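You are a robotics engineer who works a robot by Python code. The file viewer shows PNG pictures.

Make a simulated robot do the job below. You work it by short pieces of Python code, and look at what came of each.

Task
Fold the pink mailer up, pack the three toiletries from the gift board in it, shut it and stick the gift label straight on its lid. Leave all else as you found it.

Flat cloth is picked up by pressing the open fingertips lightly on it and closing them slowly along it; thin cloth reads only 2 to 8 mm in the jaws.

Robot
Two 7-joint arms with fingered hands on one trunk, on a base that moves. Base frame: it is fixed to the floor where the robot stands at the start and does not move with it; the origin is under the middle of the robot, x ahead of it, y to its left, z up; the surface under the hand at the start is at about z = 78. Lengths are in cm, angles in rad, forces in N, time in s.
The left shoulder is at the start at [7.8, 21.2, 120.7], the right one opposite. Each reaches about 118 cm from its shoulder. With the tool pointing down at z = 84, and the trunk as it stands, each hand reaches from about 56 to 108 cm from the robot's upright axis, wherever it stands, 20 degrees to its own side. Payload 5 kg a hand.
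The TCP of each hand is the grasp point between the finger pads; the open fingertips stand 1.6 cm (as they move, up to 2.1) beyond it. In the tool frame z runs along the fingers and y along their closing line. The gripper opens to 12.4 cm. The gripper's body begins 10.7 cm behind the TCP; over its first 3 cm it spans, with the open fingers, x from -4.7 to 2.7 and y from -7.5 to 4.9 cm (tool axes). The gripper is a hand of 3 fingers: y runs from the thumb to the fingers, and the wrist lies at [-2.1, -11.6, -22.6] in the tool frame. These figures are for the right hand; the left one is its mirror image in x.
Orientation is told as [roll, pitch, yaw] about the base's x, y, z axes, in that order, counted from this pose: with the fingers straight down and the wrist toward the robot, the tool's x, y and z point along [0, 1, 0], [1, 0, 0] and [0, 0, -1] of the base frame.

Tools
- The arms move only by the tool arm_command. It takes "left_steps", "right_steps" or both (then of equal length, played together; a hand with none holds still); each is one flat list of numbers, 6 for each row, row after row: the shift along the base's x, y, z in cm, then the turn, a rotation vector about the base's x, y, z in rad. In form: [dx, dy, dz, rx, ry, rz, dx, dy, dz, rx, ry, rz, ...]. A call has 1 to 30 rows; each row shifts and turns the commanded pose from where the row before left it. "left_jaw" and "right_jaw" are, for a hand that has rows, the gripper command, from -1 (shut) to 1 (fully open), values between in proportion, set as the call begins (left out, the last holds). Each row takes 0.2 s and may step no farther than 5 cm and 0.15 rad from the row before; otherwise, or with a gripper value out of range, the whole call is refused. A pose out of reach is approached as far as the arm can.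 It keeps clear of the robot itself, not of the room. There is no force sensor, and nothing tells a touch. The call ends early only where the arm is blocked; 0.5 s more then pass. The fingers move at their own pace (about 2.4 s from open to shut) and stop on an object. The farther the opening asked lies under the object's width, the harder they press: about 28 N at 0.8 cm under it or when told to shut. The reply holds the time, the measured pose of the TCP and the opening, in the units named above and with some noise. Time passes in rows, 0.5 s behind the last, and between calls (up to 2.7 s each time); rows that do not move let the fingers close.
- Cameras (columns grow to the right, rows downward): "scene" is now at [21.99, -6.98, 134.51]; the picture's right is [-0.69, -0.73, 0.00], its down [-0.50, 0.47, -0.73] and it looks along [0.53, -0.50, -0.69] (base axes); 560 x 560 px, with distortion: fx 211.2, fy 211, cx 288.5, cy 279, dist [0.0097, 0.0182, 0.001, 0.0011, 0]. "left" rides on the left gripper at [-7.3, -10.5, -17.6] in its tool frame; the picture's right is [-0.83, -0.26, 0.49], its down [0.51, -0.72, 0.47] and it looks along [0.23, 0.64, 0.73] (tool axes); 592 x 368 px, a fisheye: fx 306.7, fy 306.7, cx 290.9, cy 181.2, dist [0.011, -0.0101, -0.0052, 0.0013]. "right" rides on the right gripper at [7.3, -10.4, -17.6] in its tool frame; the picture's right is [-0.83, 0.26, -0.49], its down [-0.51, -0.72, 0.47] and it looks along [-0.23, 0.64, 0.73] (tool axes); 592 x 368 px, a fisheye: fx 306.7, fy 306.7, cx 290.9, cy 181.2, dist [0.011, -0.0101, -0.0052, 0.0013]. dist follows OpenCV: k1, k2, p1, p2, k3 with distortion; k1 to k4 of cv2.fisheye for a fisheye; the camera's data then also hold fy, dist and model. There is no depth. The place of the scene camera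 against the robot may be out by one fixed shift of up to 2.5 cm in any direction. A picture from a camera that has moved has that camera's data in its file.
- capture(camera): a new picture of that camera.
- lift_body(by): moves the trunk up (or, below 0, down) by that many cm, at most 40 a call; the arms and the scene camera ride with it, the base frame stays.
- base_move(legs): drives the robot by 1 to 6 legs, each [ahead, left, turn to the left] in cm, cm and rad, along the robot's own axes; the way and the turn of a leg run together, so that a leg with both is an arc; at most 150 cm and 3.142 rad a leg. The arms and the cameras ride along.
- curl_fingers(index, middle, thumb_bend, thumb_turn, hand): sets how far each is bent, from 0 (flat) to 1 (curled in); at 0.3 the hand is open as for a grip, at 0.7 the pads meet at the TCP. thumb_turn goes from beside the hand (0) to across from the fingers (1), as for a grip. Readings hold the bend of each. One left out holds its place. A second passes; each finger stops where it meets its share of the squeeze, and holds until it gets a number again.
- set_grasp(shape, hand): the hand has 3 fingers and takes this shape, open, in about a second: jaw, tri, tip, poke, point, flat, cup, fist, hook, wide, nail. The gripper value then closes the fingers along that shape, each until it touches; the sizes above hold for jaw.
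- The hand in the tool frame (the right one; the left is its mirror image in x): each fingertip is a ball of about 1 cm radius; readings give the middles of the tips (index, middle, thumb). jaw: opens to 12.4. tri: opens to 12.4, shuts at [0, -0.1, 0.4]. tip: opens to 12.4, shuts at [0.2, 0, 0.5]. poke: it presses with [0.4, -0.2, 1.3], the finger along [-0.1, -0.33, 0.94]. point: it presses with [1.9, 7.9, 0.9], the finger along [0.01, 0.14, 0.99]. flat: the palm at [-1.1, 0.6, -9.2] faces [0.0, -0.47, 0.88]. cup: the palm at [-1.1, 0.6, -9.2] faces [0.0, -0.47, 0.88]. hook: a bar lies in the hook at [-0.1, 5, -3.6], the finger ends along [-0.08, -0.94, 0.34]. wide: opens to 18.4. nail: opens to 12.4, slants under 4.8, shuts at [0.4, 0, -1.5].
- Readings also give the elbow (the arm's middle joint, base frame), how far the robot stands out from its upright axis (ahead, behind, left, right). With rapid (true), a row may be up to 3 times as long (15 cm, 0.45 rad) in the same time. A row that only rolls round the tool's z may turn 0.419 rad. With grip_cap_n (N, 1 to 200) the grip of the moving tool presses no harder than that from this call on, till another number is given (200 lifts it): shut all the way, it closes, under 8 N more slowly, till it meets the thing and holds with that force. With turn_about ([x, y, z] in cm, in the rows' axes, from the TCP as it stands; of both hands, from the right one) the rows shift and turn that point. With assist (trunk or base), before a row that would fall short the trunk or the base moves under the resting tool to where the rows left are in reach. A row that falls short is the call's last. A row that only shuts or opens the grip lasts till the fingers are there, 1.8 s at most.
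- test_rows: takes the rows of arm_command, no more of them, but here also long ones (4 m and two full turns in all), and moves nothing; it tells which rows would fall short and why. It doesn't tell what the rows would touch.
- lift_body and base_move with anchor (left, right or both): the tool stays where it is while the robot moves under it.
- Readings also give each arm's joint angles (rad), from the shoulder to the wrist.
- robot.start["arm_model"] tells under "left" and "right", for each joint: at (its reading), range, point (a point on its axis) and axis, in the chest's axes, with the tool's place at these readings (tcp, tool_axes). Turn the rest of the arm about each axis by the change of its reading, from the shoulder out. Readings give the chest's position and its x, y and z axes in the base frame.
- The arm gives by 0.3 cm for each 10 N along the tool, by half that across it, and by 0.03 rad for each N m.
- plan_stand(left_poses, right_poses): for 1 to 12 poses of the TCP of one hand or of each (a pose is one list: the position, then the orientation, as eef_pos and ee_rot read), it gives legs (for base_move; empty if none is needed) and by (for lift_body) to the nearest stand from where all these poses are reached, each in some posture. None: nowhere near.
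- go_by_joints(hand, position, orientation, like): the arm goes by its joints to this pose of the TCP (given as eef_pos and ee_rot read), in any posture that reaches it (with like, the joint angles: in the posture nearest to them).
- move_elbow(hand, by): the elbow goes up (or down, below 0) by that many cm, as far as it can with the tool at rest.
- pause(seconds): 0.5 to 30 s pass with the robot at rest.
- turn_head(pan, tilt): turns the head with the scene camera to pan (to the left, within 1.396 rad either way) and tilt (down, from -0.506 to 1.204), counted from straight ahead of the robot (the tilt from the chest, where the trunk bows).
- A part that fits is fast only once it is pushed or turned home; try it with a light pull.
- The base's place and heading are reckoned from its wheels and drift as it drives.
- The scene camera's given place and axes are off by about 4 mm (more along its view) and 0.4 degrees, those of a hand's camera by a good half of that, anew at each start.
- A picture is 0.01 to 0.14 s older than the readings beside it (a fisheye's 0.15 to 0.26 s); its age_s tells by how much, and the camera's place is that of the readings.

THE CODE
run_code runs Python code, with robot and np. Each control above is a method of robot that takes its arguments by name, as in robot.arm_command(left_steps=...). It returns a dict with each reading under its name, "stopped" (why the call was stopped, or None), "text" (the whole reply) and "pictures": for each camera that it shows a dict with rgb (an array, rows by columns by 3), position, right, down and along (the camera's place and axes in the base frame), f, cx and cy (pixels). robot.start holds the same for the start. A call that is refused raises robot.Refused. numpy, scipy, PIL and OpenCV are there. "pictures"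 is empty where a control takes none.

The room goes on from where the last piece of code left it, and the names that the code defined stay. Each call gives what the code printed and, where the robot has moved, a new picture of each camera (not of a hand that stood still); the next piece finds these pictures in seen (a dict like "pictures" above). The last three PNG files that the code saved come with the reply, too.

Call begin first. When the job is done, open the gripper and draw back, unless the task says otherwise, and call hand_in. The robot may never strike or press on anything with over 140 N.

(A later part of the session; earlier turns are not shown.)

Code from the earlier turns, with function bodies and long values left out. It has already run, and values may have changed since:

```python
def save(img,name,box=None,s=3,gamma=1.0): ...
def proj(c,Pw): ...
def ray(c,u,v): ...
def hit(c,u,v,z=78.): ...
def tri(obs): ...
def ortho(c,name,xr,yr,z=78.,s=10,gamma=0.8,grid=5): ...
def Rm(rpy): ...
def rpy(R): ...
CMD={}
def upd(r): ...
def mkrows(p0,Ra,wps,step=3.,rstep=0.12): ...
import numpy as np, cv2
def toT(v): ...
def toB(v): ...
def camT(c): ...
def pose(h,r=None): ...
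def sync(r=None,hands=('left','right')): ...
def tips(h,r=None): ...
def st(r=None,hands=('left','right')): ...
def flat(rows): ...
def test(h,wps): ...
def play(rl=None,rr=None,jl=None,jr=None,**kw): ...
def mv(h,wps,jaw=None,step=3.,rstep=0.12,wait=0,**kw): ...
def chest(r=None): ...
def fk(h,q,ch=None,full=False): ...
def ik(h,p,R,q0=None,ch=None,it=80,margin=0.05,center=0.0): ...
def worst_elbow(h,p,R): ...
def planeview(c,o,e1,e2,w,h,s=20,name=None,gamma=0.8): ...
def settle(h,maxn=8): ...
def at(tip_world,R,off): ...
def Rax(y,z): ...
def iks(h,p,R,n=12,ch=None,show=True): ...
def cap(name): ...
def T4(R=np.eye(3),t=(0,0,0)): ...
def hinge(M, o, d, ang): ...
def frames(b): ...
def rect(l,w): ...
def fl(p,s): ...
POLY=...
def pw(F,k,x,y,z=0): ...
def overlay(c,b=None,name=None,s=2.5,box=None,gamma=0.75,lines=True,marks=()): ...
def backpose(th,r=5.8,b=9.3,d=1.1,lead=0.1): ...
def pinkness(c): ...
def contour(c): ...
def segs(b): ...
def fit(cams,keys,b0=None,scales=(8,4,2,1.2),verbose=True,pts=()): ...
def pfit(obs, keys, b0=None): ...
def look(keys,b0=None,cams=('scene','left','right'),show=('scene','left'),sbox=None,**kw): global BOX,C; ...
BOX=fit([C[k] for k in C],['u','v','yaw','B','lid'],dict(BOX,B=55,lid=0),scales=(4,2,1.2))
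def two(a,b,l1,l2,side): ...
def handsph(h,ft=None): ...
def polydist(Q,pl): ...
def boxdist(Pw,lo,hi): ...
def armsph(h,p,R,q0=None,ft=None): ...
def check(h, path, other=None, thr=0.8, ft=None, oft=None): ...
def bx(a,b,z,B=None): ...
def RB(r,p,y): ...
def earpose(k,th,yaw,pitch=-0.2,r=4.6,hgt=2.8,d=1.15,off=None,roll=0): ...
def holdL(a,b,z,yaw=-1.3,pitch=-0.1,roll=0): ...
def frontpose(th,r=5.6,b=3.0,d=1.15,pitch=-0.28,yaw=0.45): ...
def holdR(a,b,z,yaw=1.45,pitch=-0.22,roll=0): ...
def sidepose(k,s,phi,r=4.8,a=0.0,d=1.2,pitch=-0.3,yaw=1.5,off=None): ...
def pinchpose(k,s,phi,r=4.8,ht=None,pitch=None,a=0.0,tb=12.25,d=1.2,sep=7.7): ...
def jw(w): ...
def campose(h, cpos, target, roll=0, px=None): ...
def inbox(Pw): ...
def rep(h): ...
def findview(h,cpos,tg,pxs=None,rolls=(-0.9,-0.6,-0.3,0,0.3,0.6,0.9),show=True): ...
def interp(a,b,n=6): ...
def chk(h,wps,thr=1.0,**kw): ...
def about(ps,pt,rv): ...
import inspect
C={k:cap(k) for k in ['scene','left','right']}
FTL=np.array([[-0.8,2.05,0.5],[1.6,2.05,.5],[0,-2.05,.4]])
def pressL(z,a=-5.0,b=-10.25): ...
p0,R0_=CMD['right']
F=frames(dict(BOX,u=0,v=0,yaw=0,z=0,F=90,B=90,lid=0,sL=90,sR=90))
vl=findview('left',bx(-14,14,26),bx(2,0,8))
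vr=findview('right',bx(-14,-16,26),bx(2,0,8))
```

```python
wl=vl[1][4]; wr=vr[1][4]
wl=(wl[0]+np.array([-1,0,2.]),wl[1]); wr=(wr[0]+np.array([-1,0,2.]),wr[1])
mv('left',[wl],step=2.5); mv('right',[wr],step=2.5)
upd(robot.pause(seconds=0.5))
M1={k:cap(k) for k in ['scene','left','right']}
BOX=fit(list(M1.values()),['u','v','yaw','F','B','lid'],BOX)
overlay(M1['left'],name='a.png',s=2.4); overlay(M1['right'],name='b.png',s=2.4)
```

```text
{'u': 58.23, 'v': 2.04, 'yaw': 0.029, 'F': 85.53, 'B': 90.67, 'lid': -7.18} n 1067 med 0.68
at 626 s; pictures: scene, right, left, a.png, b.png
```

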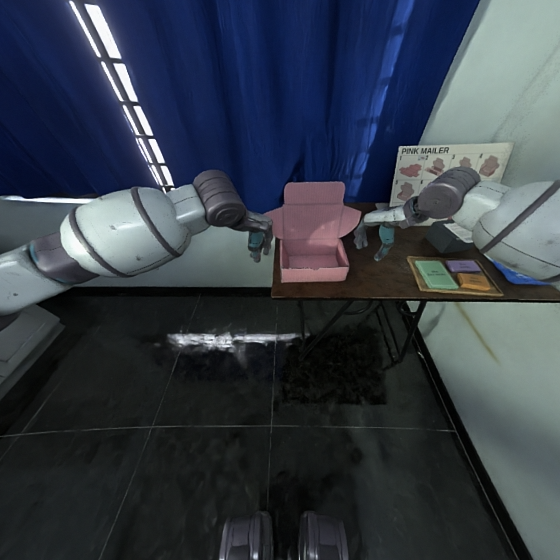

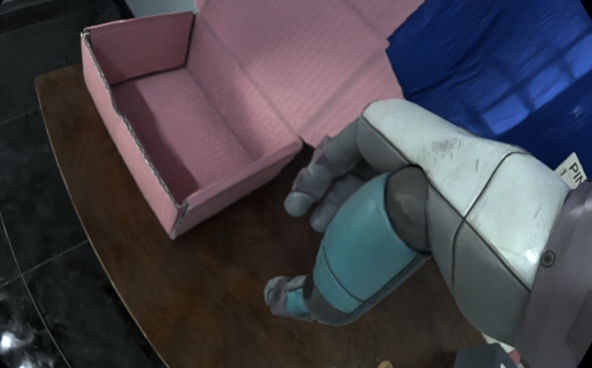

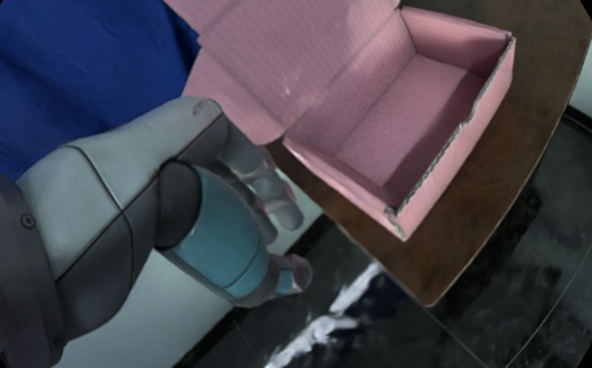

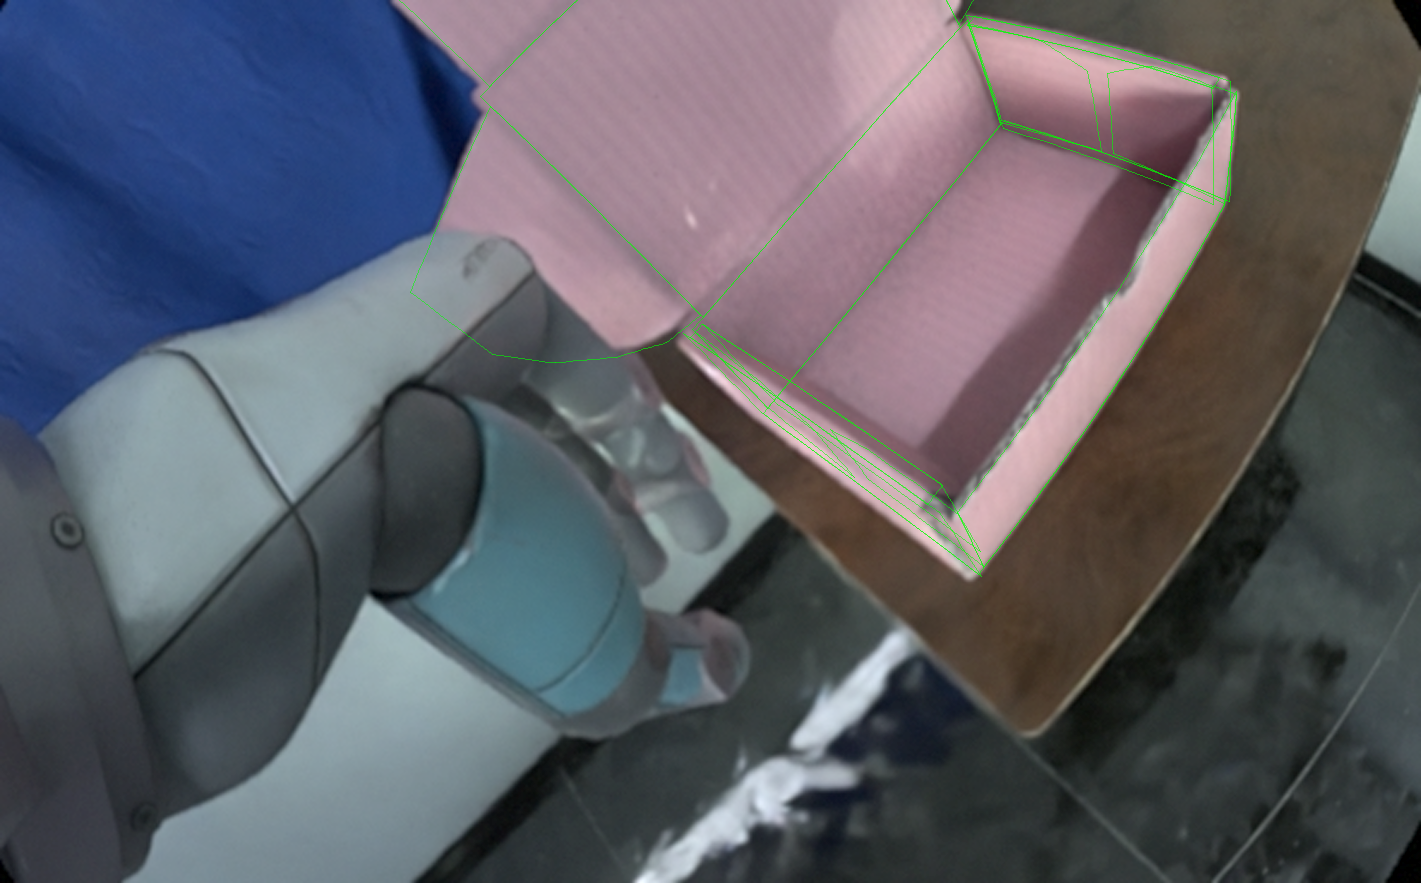

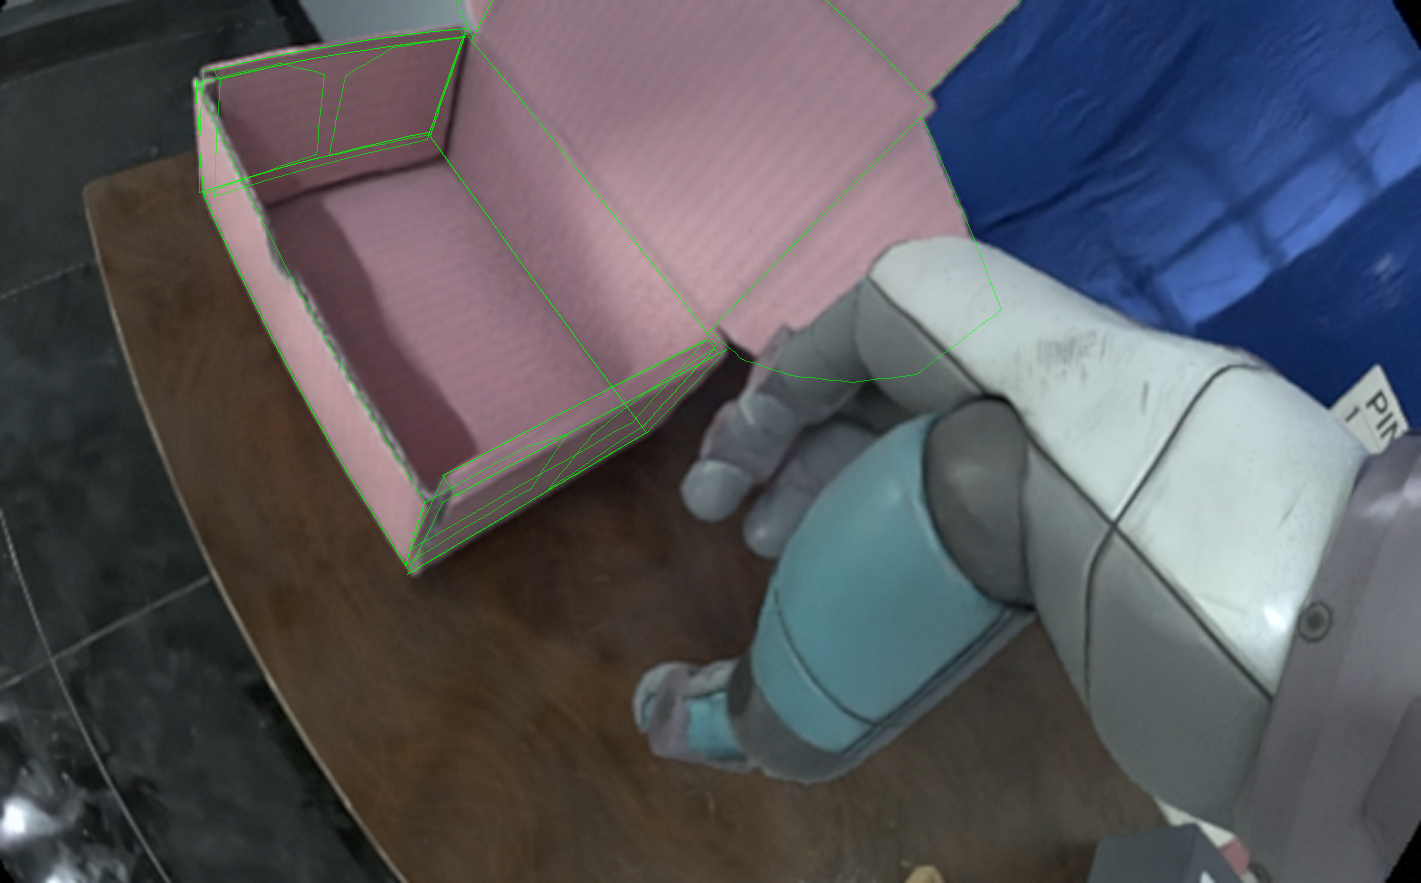

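```python
cL,cR=M1['left'],M1['right']
for (x,y) in [(268,205),(360,178),(443,158)]:
    print('R',[inbox(hit(cR,x/2.4,y/2.4,z)) for z in (78.3,78.6,79)])
for (x,y) in [(795,378),(860,412),(918,447)]:
    print('L',[inbox(hit(cL,x/2.4,y/2.4,z)) for z in (78.3,78.6,79)])
for (x,y) in [(1003,130),(1080,152),(1170,180)]:
    print('L far',[inbox(hit(cL,x/2.4,y/2.4,z)) for z in (78.3,78.6,79)])
overlay(cL,name='a.png',s=7,box=(270,110,430,250),lines=False)
overlay(cR,name='b.png',s=7,box=(70,0,230,120),lines=False)
overlay(cL,name='c.png',s=7,box=(380,0,540,120),lines=False)
```

```text
R [array([-3.98,  8.3 ,  0.2 ]), array([-4.1 ,  8.04,  0.5 ]), array([-4.26,  7.69,  0.9 ])]
R [array([1.27, 8.34, 0.2 ]), array([1.09, 8.08, 0.5 ]), array([0.85, 7.73, 0.9 ])]
R [array([6.45, 8.3 , 0.2 ]), array([6.21, 8.04, 0.5 ]), array([5.9 , 7.69, 0.9 ])]
L [array([6.43, 8.43, 0.2 ]), array([6.19, 8.49, 0.5 ]), array([5.88, 8.56, 0.9 ])]
L [array([2.26, 8.08, 0.2 ]), array([2.07, 8.14, 0.5 ]), array([1.81, 8.22, 0.9 ])]
L [array([-1.19,  7.95,  0.2 ]), array([-1.34,  8.01,  0.5 ]), array([-1.55,  8.1 ,  0.9 ])]
L far [array([ 6.18, -9.86,  0.2 ]), array([ 5.95, -9.6 ,  0.5 ]), array([ 5.63, -9.27,  0.9 ])]
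L far [array([  1.36, -10.06,   0.2 ]), array([ 1.18, -9.81,  0.5 ]), array([ 0.93, -9.46,  0.9 ])]
L far [array([ -3.76, -10.39,   0.2 ]), array([ -3.89, -10.13,   0.5 ]), array([-4.06, -9.78,  0.9 ])]
at 626 s; pictures: a.png, b.png, c.png
```

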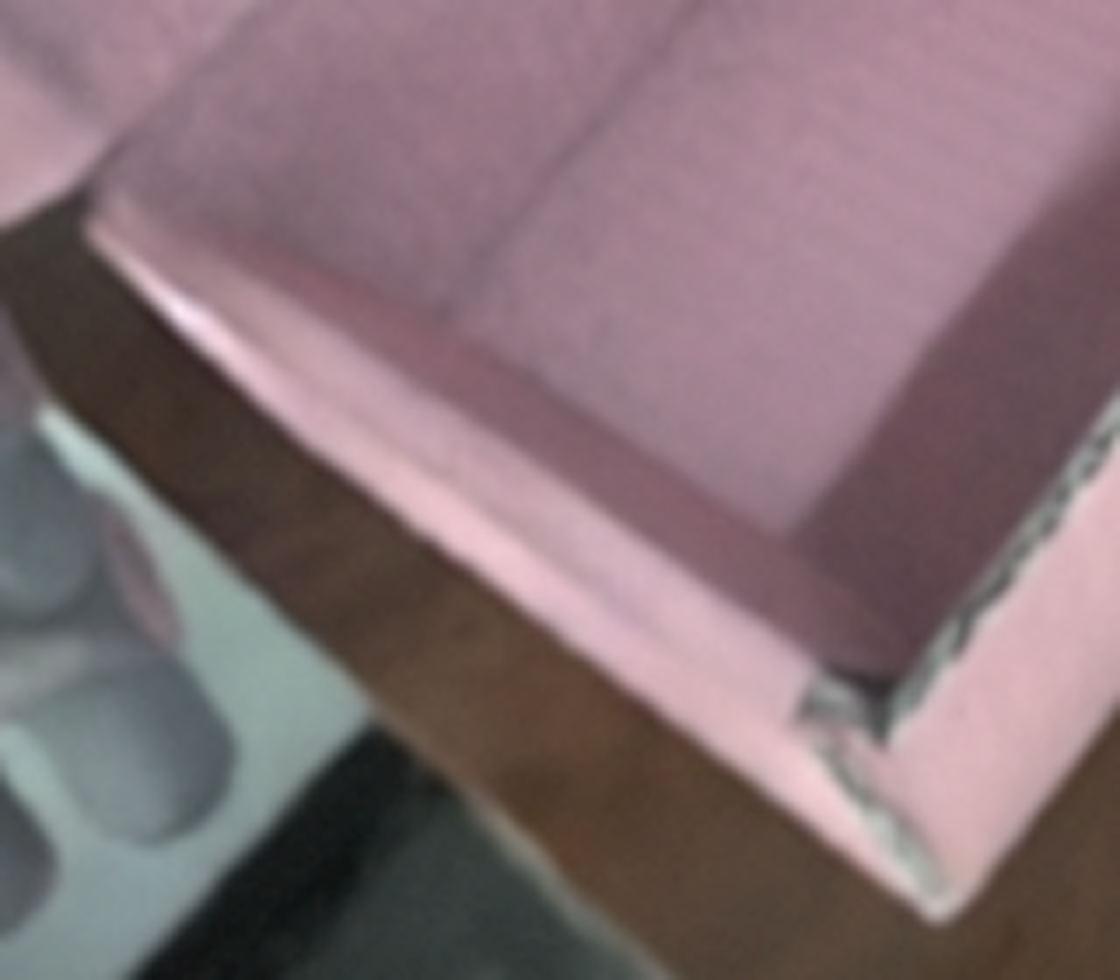

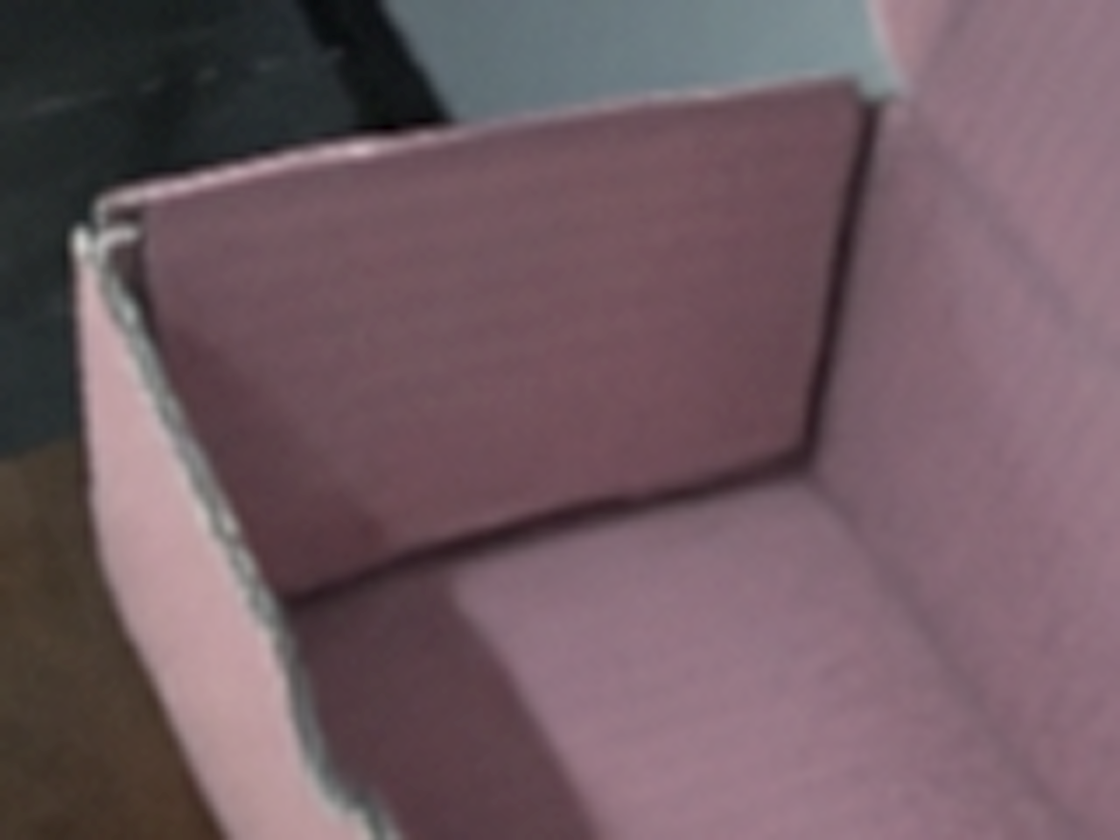

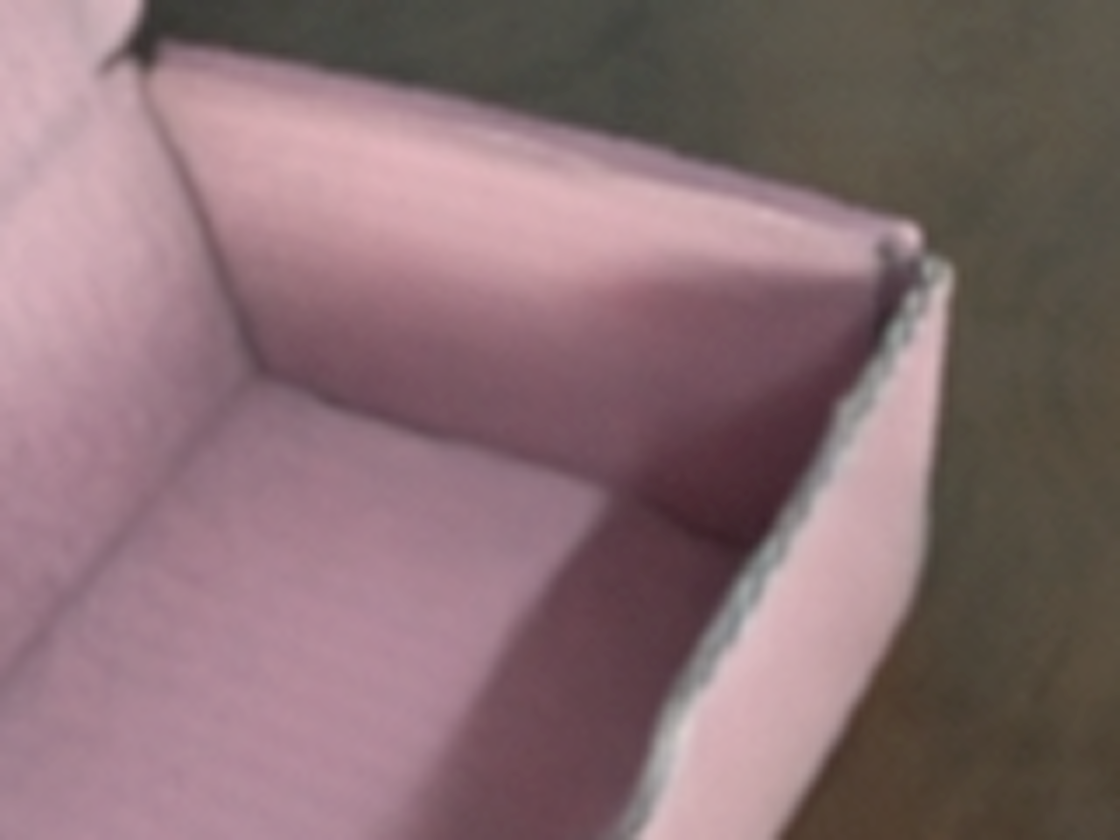

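```python
BOX.update(u=58.2,v=2.1,yaw=0.03,F=87,B=87,lid=-2)
RPl=RB(0,0,-np.pi/2)
mv('left',[(bx(0.5,12,12),RPl)],jaw=jw(5.2),step=2.5); settle('left')
chk('left',[(bx(2.0,10.2,10),RPl),(bx(2.6,10.0,2.3),RPl)],thr=1.0)
mv('left',[(bx(2.0,10.2,10),RPl),(bx(2.6,10.0,2.3),RPl)],step=1.2); rep('left')
look(['u','v','yaw'],show=('right','left'))
```

```text
clear: wrist/dL 0.5@11, midtip/base 0.7@11, idxtip/base 0.7@11, midtip/table 0.9@11, idxtip/table 0.9@11, thbtip/table 1.0@11 | q [ 1.62  0.48 -1.17  1.33  1.61 -1.18 -0.87]
4.99 [[1.29, 6.21, 1.76], [3.79, 6.21, 1.74], [2.25, 13.34, 1.84]] [-0.32 -0.27 -0.04] [ 0.    -0.003 -0.002]
{'u': 58.19, 'v': 2.12, 'yaw': 0.025} n 1077 med 1.0
at 633 s; pictures: scene, left, a.png, b.png
```

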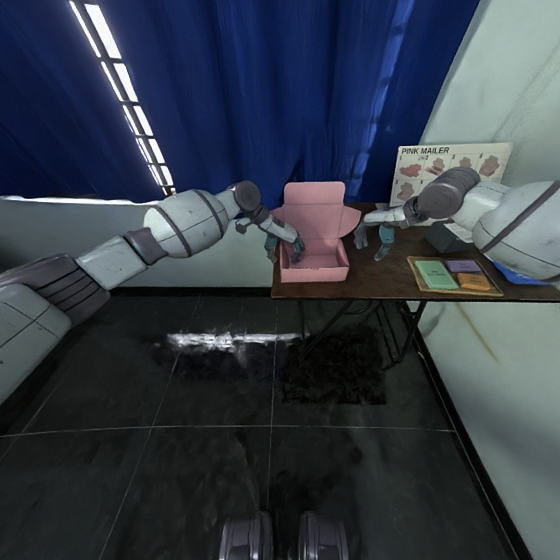

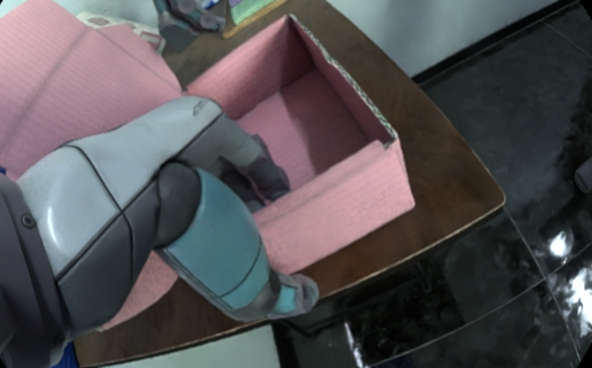

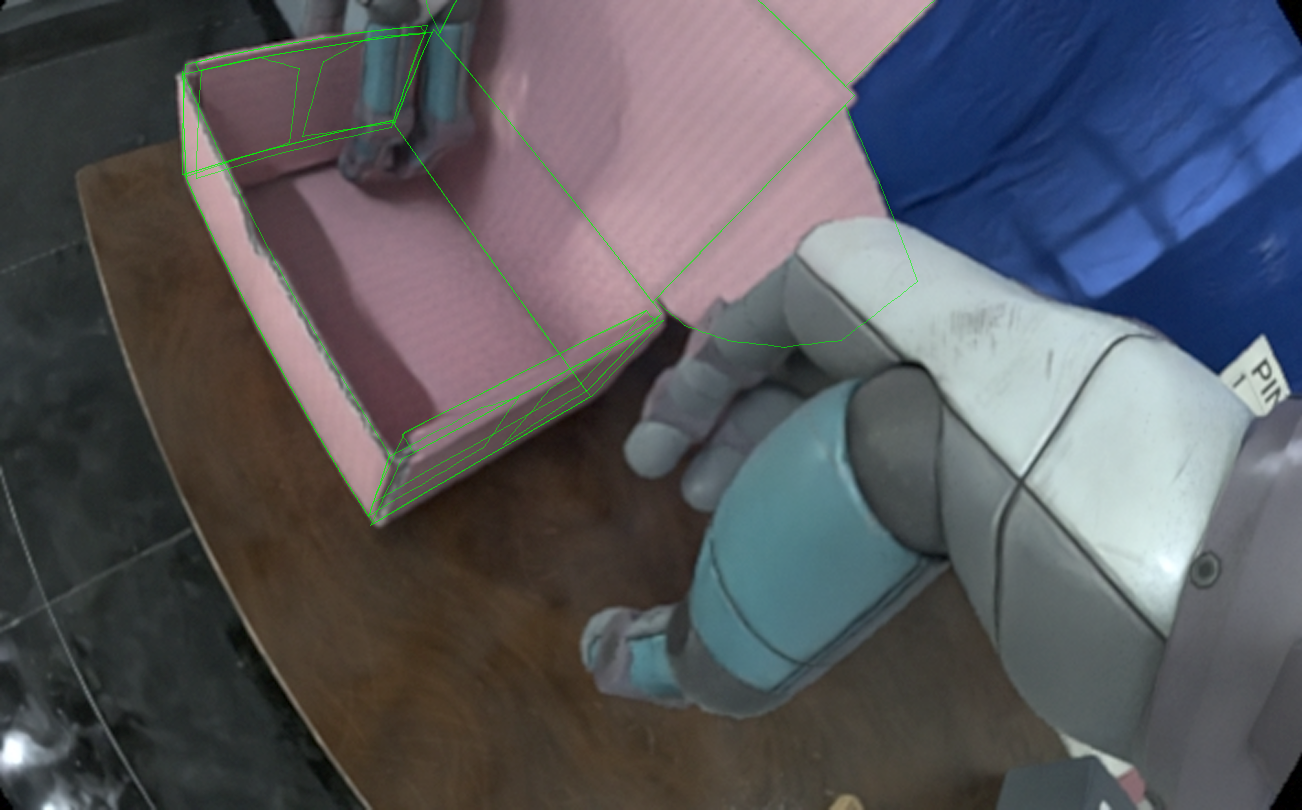

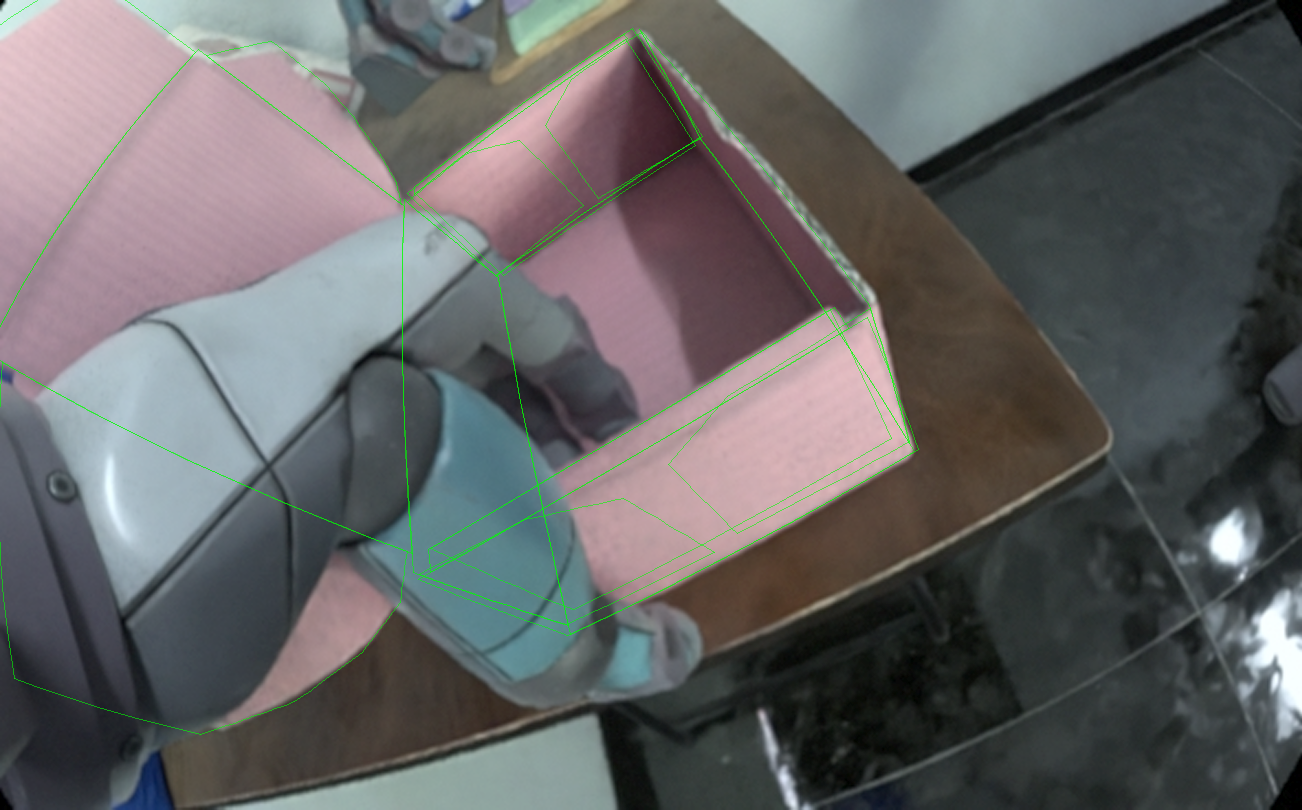

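```python
mv('left',[(bx(2.7,10.3,2.3),RPl)],jaw=jw(2.6),step=0.3); settle('left'); rep('left')
mv('left',[(bx(2.7,10.6,2.3),RPl)],jaw=-1,step=0.15,grip_cap_n=200); settle('left'); rep('left')
look(['u','v','yaw'],show=('right','left'))
overlay(C['right'],name='c.png',s=7,box=(70,0,230,120),lines=False)
```

```text
2.58 [[1.59, 7.93, 2.01], [4.16, 7.95, 1.96], [2.51, 12.53, 2.1]] [-0.21 -0.21  0.16] [ 0.    -0.005 -0.   ]
1.0 [[1.5, 9.18, 1.88], [3.88, 9.06, 1.93], [2.18, 11.44, 2.12]] [-0.37 -0.25 -0.01] [-0.001 -0.005 -0.002]
{'u': 58.22, 'v': 1.78, 'yaw': 0.032} n 1010 med 0.92
at 639 s; pictures: scene, left, a.png, b.png, c.png
```

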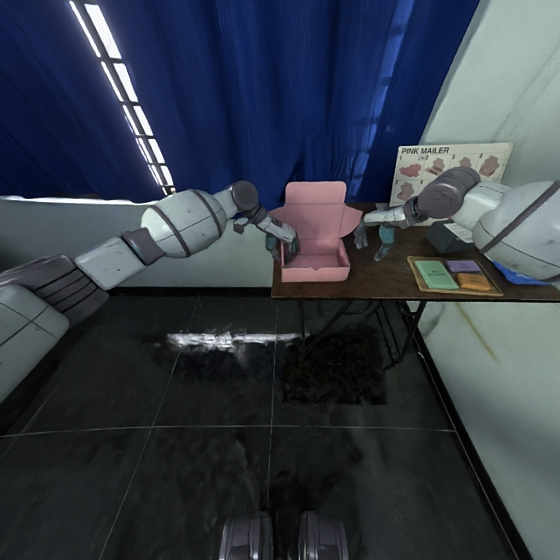

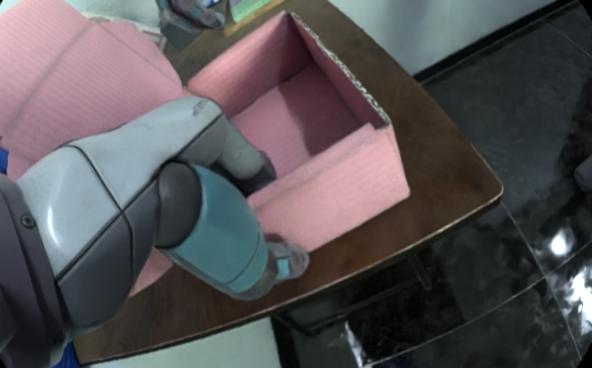

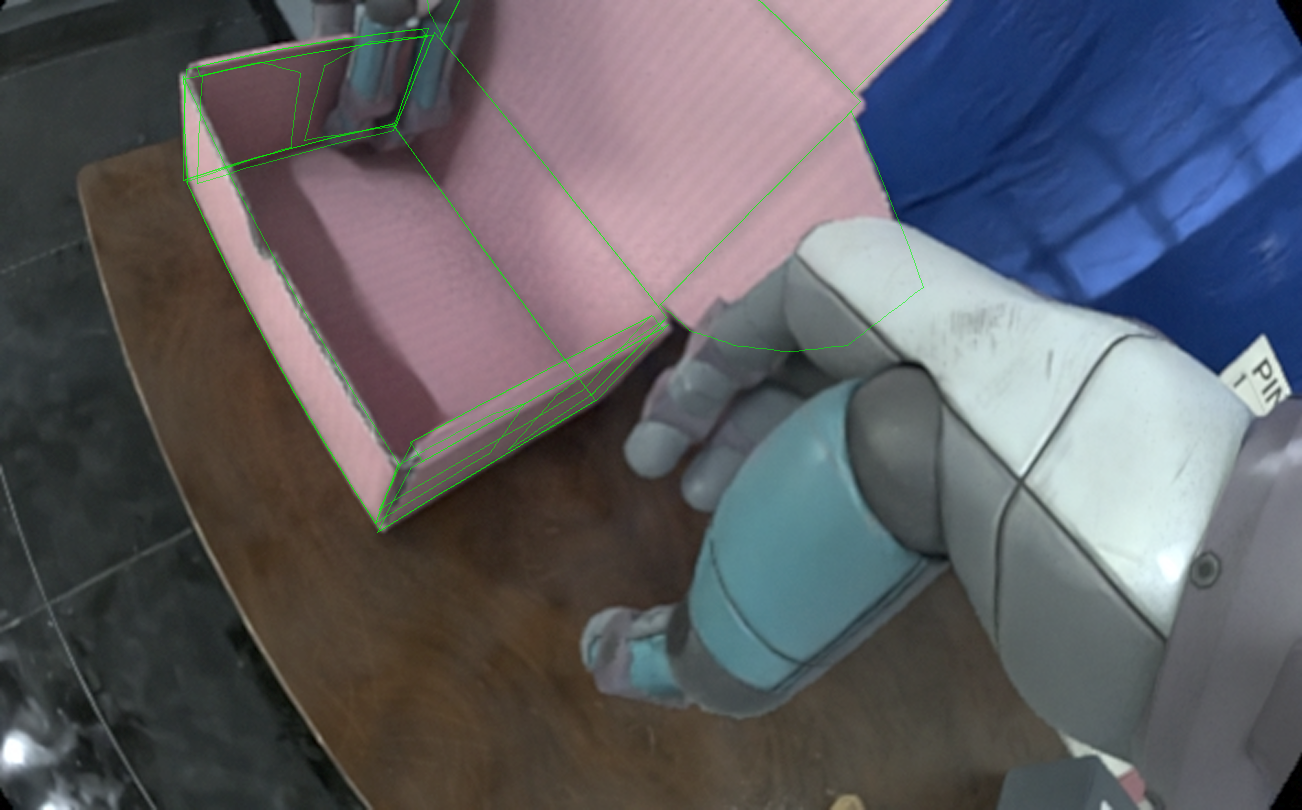

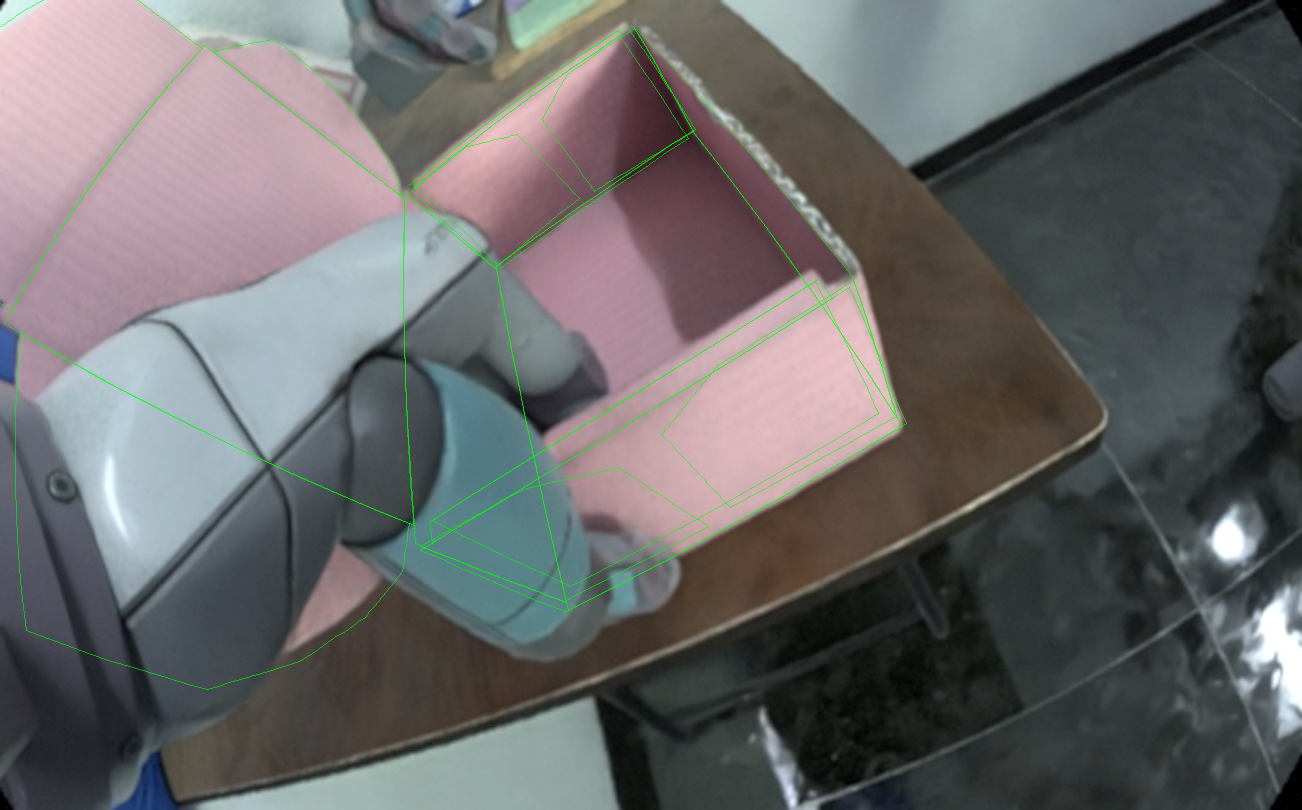

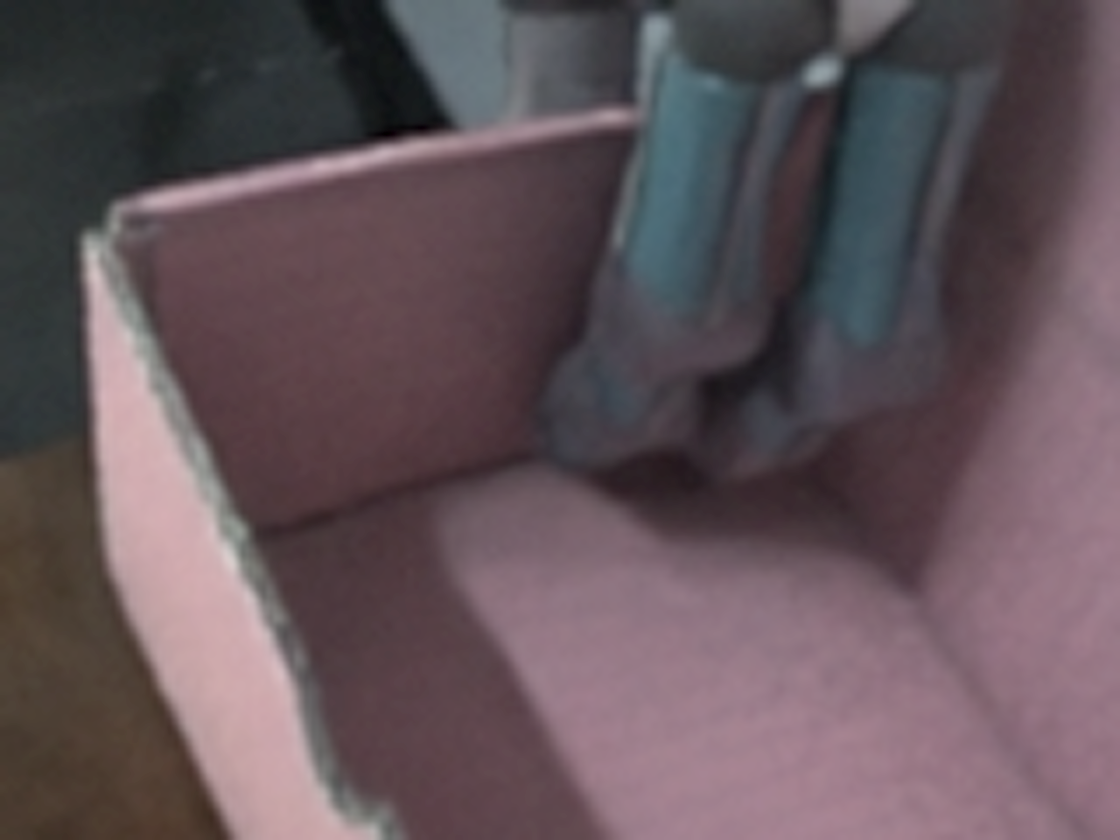

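```python
mv('left',[(CMD['left'][0]+np.array([0,-0.3,0]),None)],jaw=jw(5.2),step=0.1); settle('left'); rep('left')
look(['u','v','yaw'],show=('right',))
overlay(C['right'],name='c.png',s=7,box=(70,0,230,120),lines=False)
```

```text
5.12 [[1.61, 7.05, 1.83], [3.89, 7.13, 1.84], [2.34, 14.36, 2.02]] [-0.38  0.01  0.06] [ 0.    -0.005 -0.   ]
{'u': 58.27, 'v': 1.56, 'yaw': 0.032} n 1076 med 0.87
at 641 s; pictures: scene, left, a.png, c.png
```

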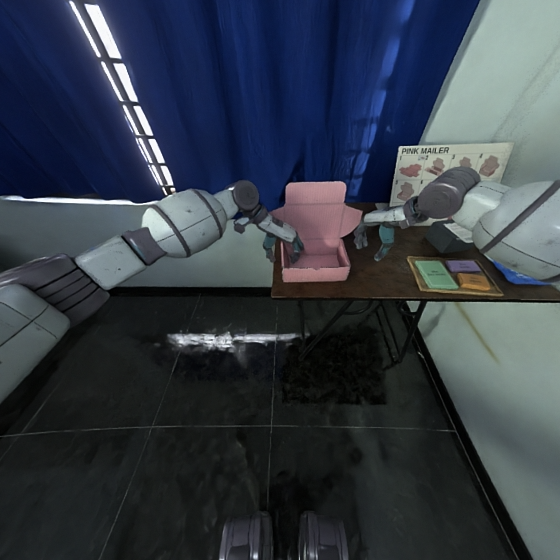

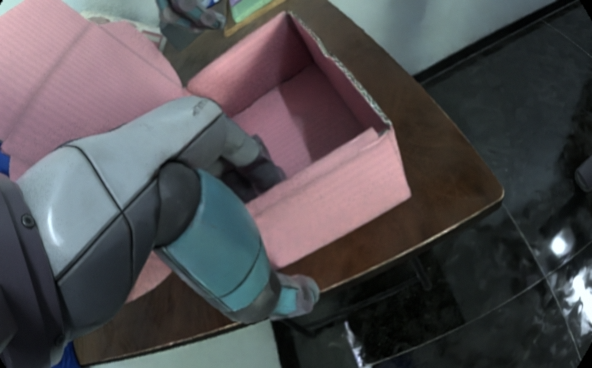

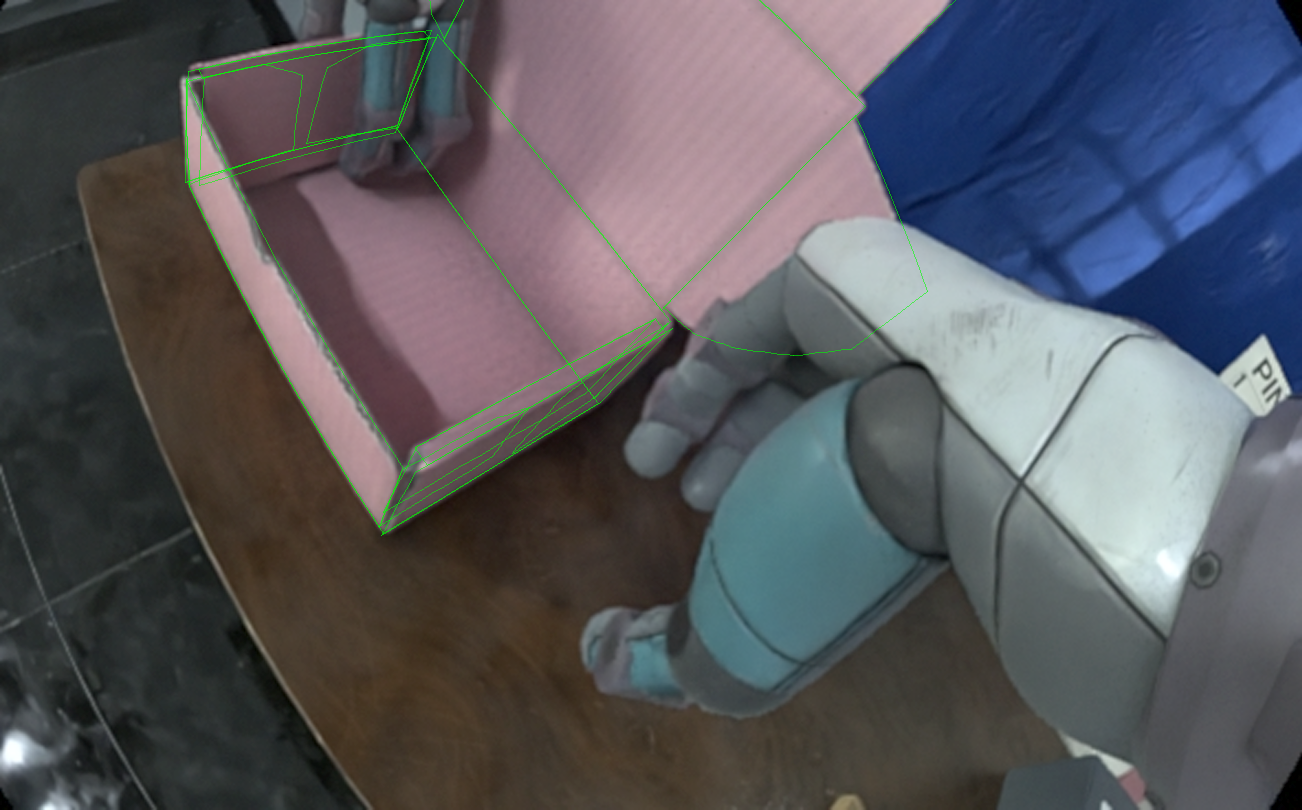

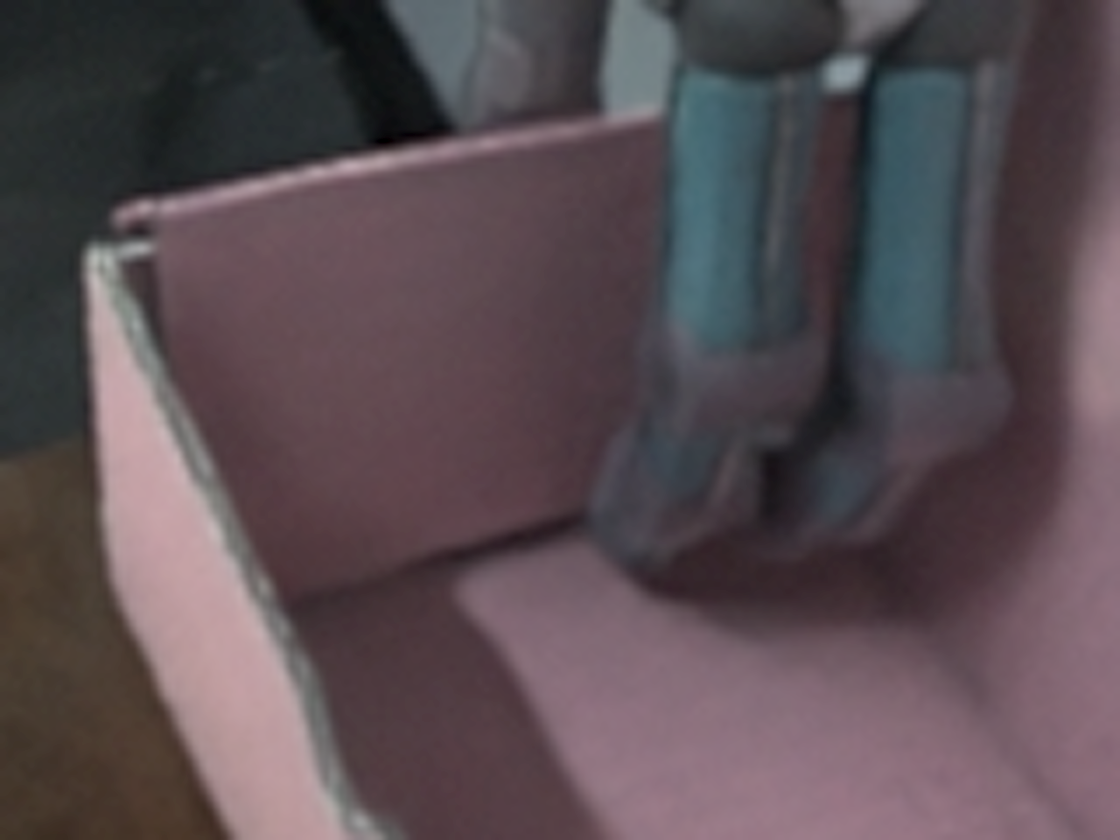

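```python
mv('left',[(bx(2.8,10.75,2.3),RPl)],jaw=-1,step=0.15,grip_cap_n=200); settle('left'); rep('left')
look(['u','v','yaw'],show=())
RPR=RB(-0.15,-0.22,1.5); OFPR=np.array([0.8,2.05,0.5]); FTR=FTL*np.array([-1,1,1])
def pressR(z,a=-5.0,b=10.1): return at(bx(a,b,z),RPR,OFPR)
check('right',[(pressR(8.4),BOX)],thr=1.5,ft=FTR)
mv('right',[(bx(-3.5,-10,13),RPR)],jaw=jw(2.1),step=2.5); settle('right'); rep('right')
chk('right',[pressR(11.0)],thr=1.5)
mv('right',[pressR(10.5)],step=2); rep('right'); rep('left')
look(['u','v','yaw'],show=('scene','left','right'))
```

```text
0.47 [[1.56, 10.13, 2.06], [3.78, 10.02, 2.06], [2.35, 12.31, 2.19]] [-0.43 -0.14  0.15] [-0.001 -0.005 -0.002]
{'u': 57.76, 'v': 2.09, 'yaw': -0.02} n 1030 med 0.83
  clear: idxtip/rL -0.0@0, idxtip/iL -0.0@0, idxtip/sL 0.1@0, idxtip/eFL 0.3@0, midtip/rL 0.3@0, midtip/iL 0.3@0, midtip/sL 0.6@0, mid/other 0.6@0, midtip/eFL 0.7@0, idx/rL 1.2@0, idx/iL 1.2@0, idxtip/F 1.3@0, idx/sL 1.3@0, idx/eFL 1.5@0 | q [ 1.55  0.73 -1.15  1.75  1.6  -0.89 -0.73]
1.96 [[-4.1, -7.95, 12.99], [-1.69, -8.21, 13.32], [-3.49, -12.0, 12.31]] [ 0.06 -0.07  0.16] [ 0.003 -0.003 -0.005]
  clear: mid/other 0.7@5, midtip/other 0.8@4 | q [ 1.56  0.73 -1.12  1.77  1.59 -0.93 -0.7 ]
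1.96 [[-5.19, 10.14, 10.36], [-2.78, 9.87, 10.69], [-4.59, 6.08, 9.68]] [-0.09  0.09 -0.12] [ 0.003 -0.002 -0.004]
0.49 [[1.56, 9.57, 2.09], [4.04, 9.41, 2.09], [2.22, 11.85, 2.21]] [-0.44 -0.18  0.17] [ 0.    -0.003 -0.002]
{'u': 57.65, 'v': 2.0, 'yaw': -0.034} n 691 med 1.05
at 652 s; pictures: scene, right, left, a.png, b.png, c.png
```

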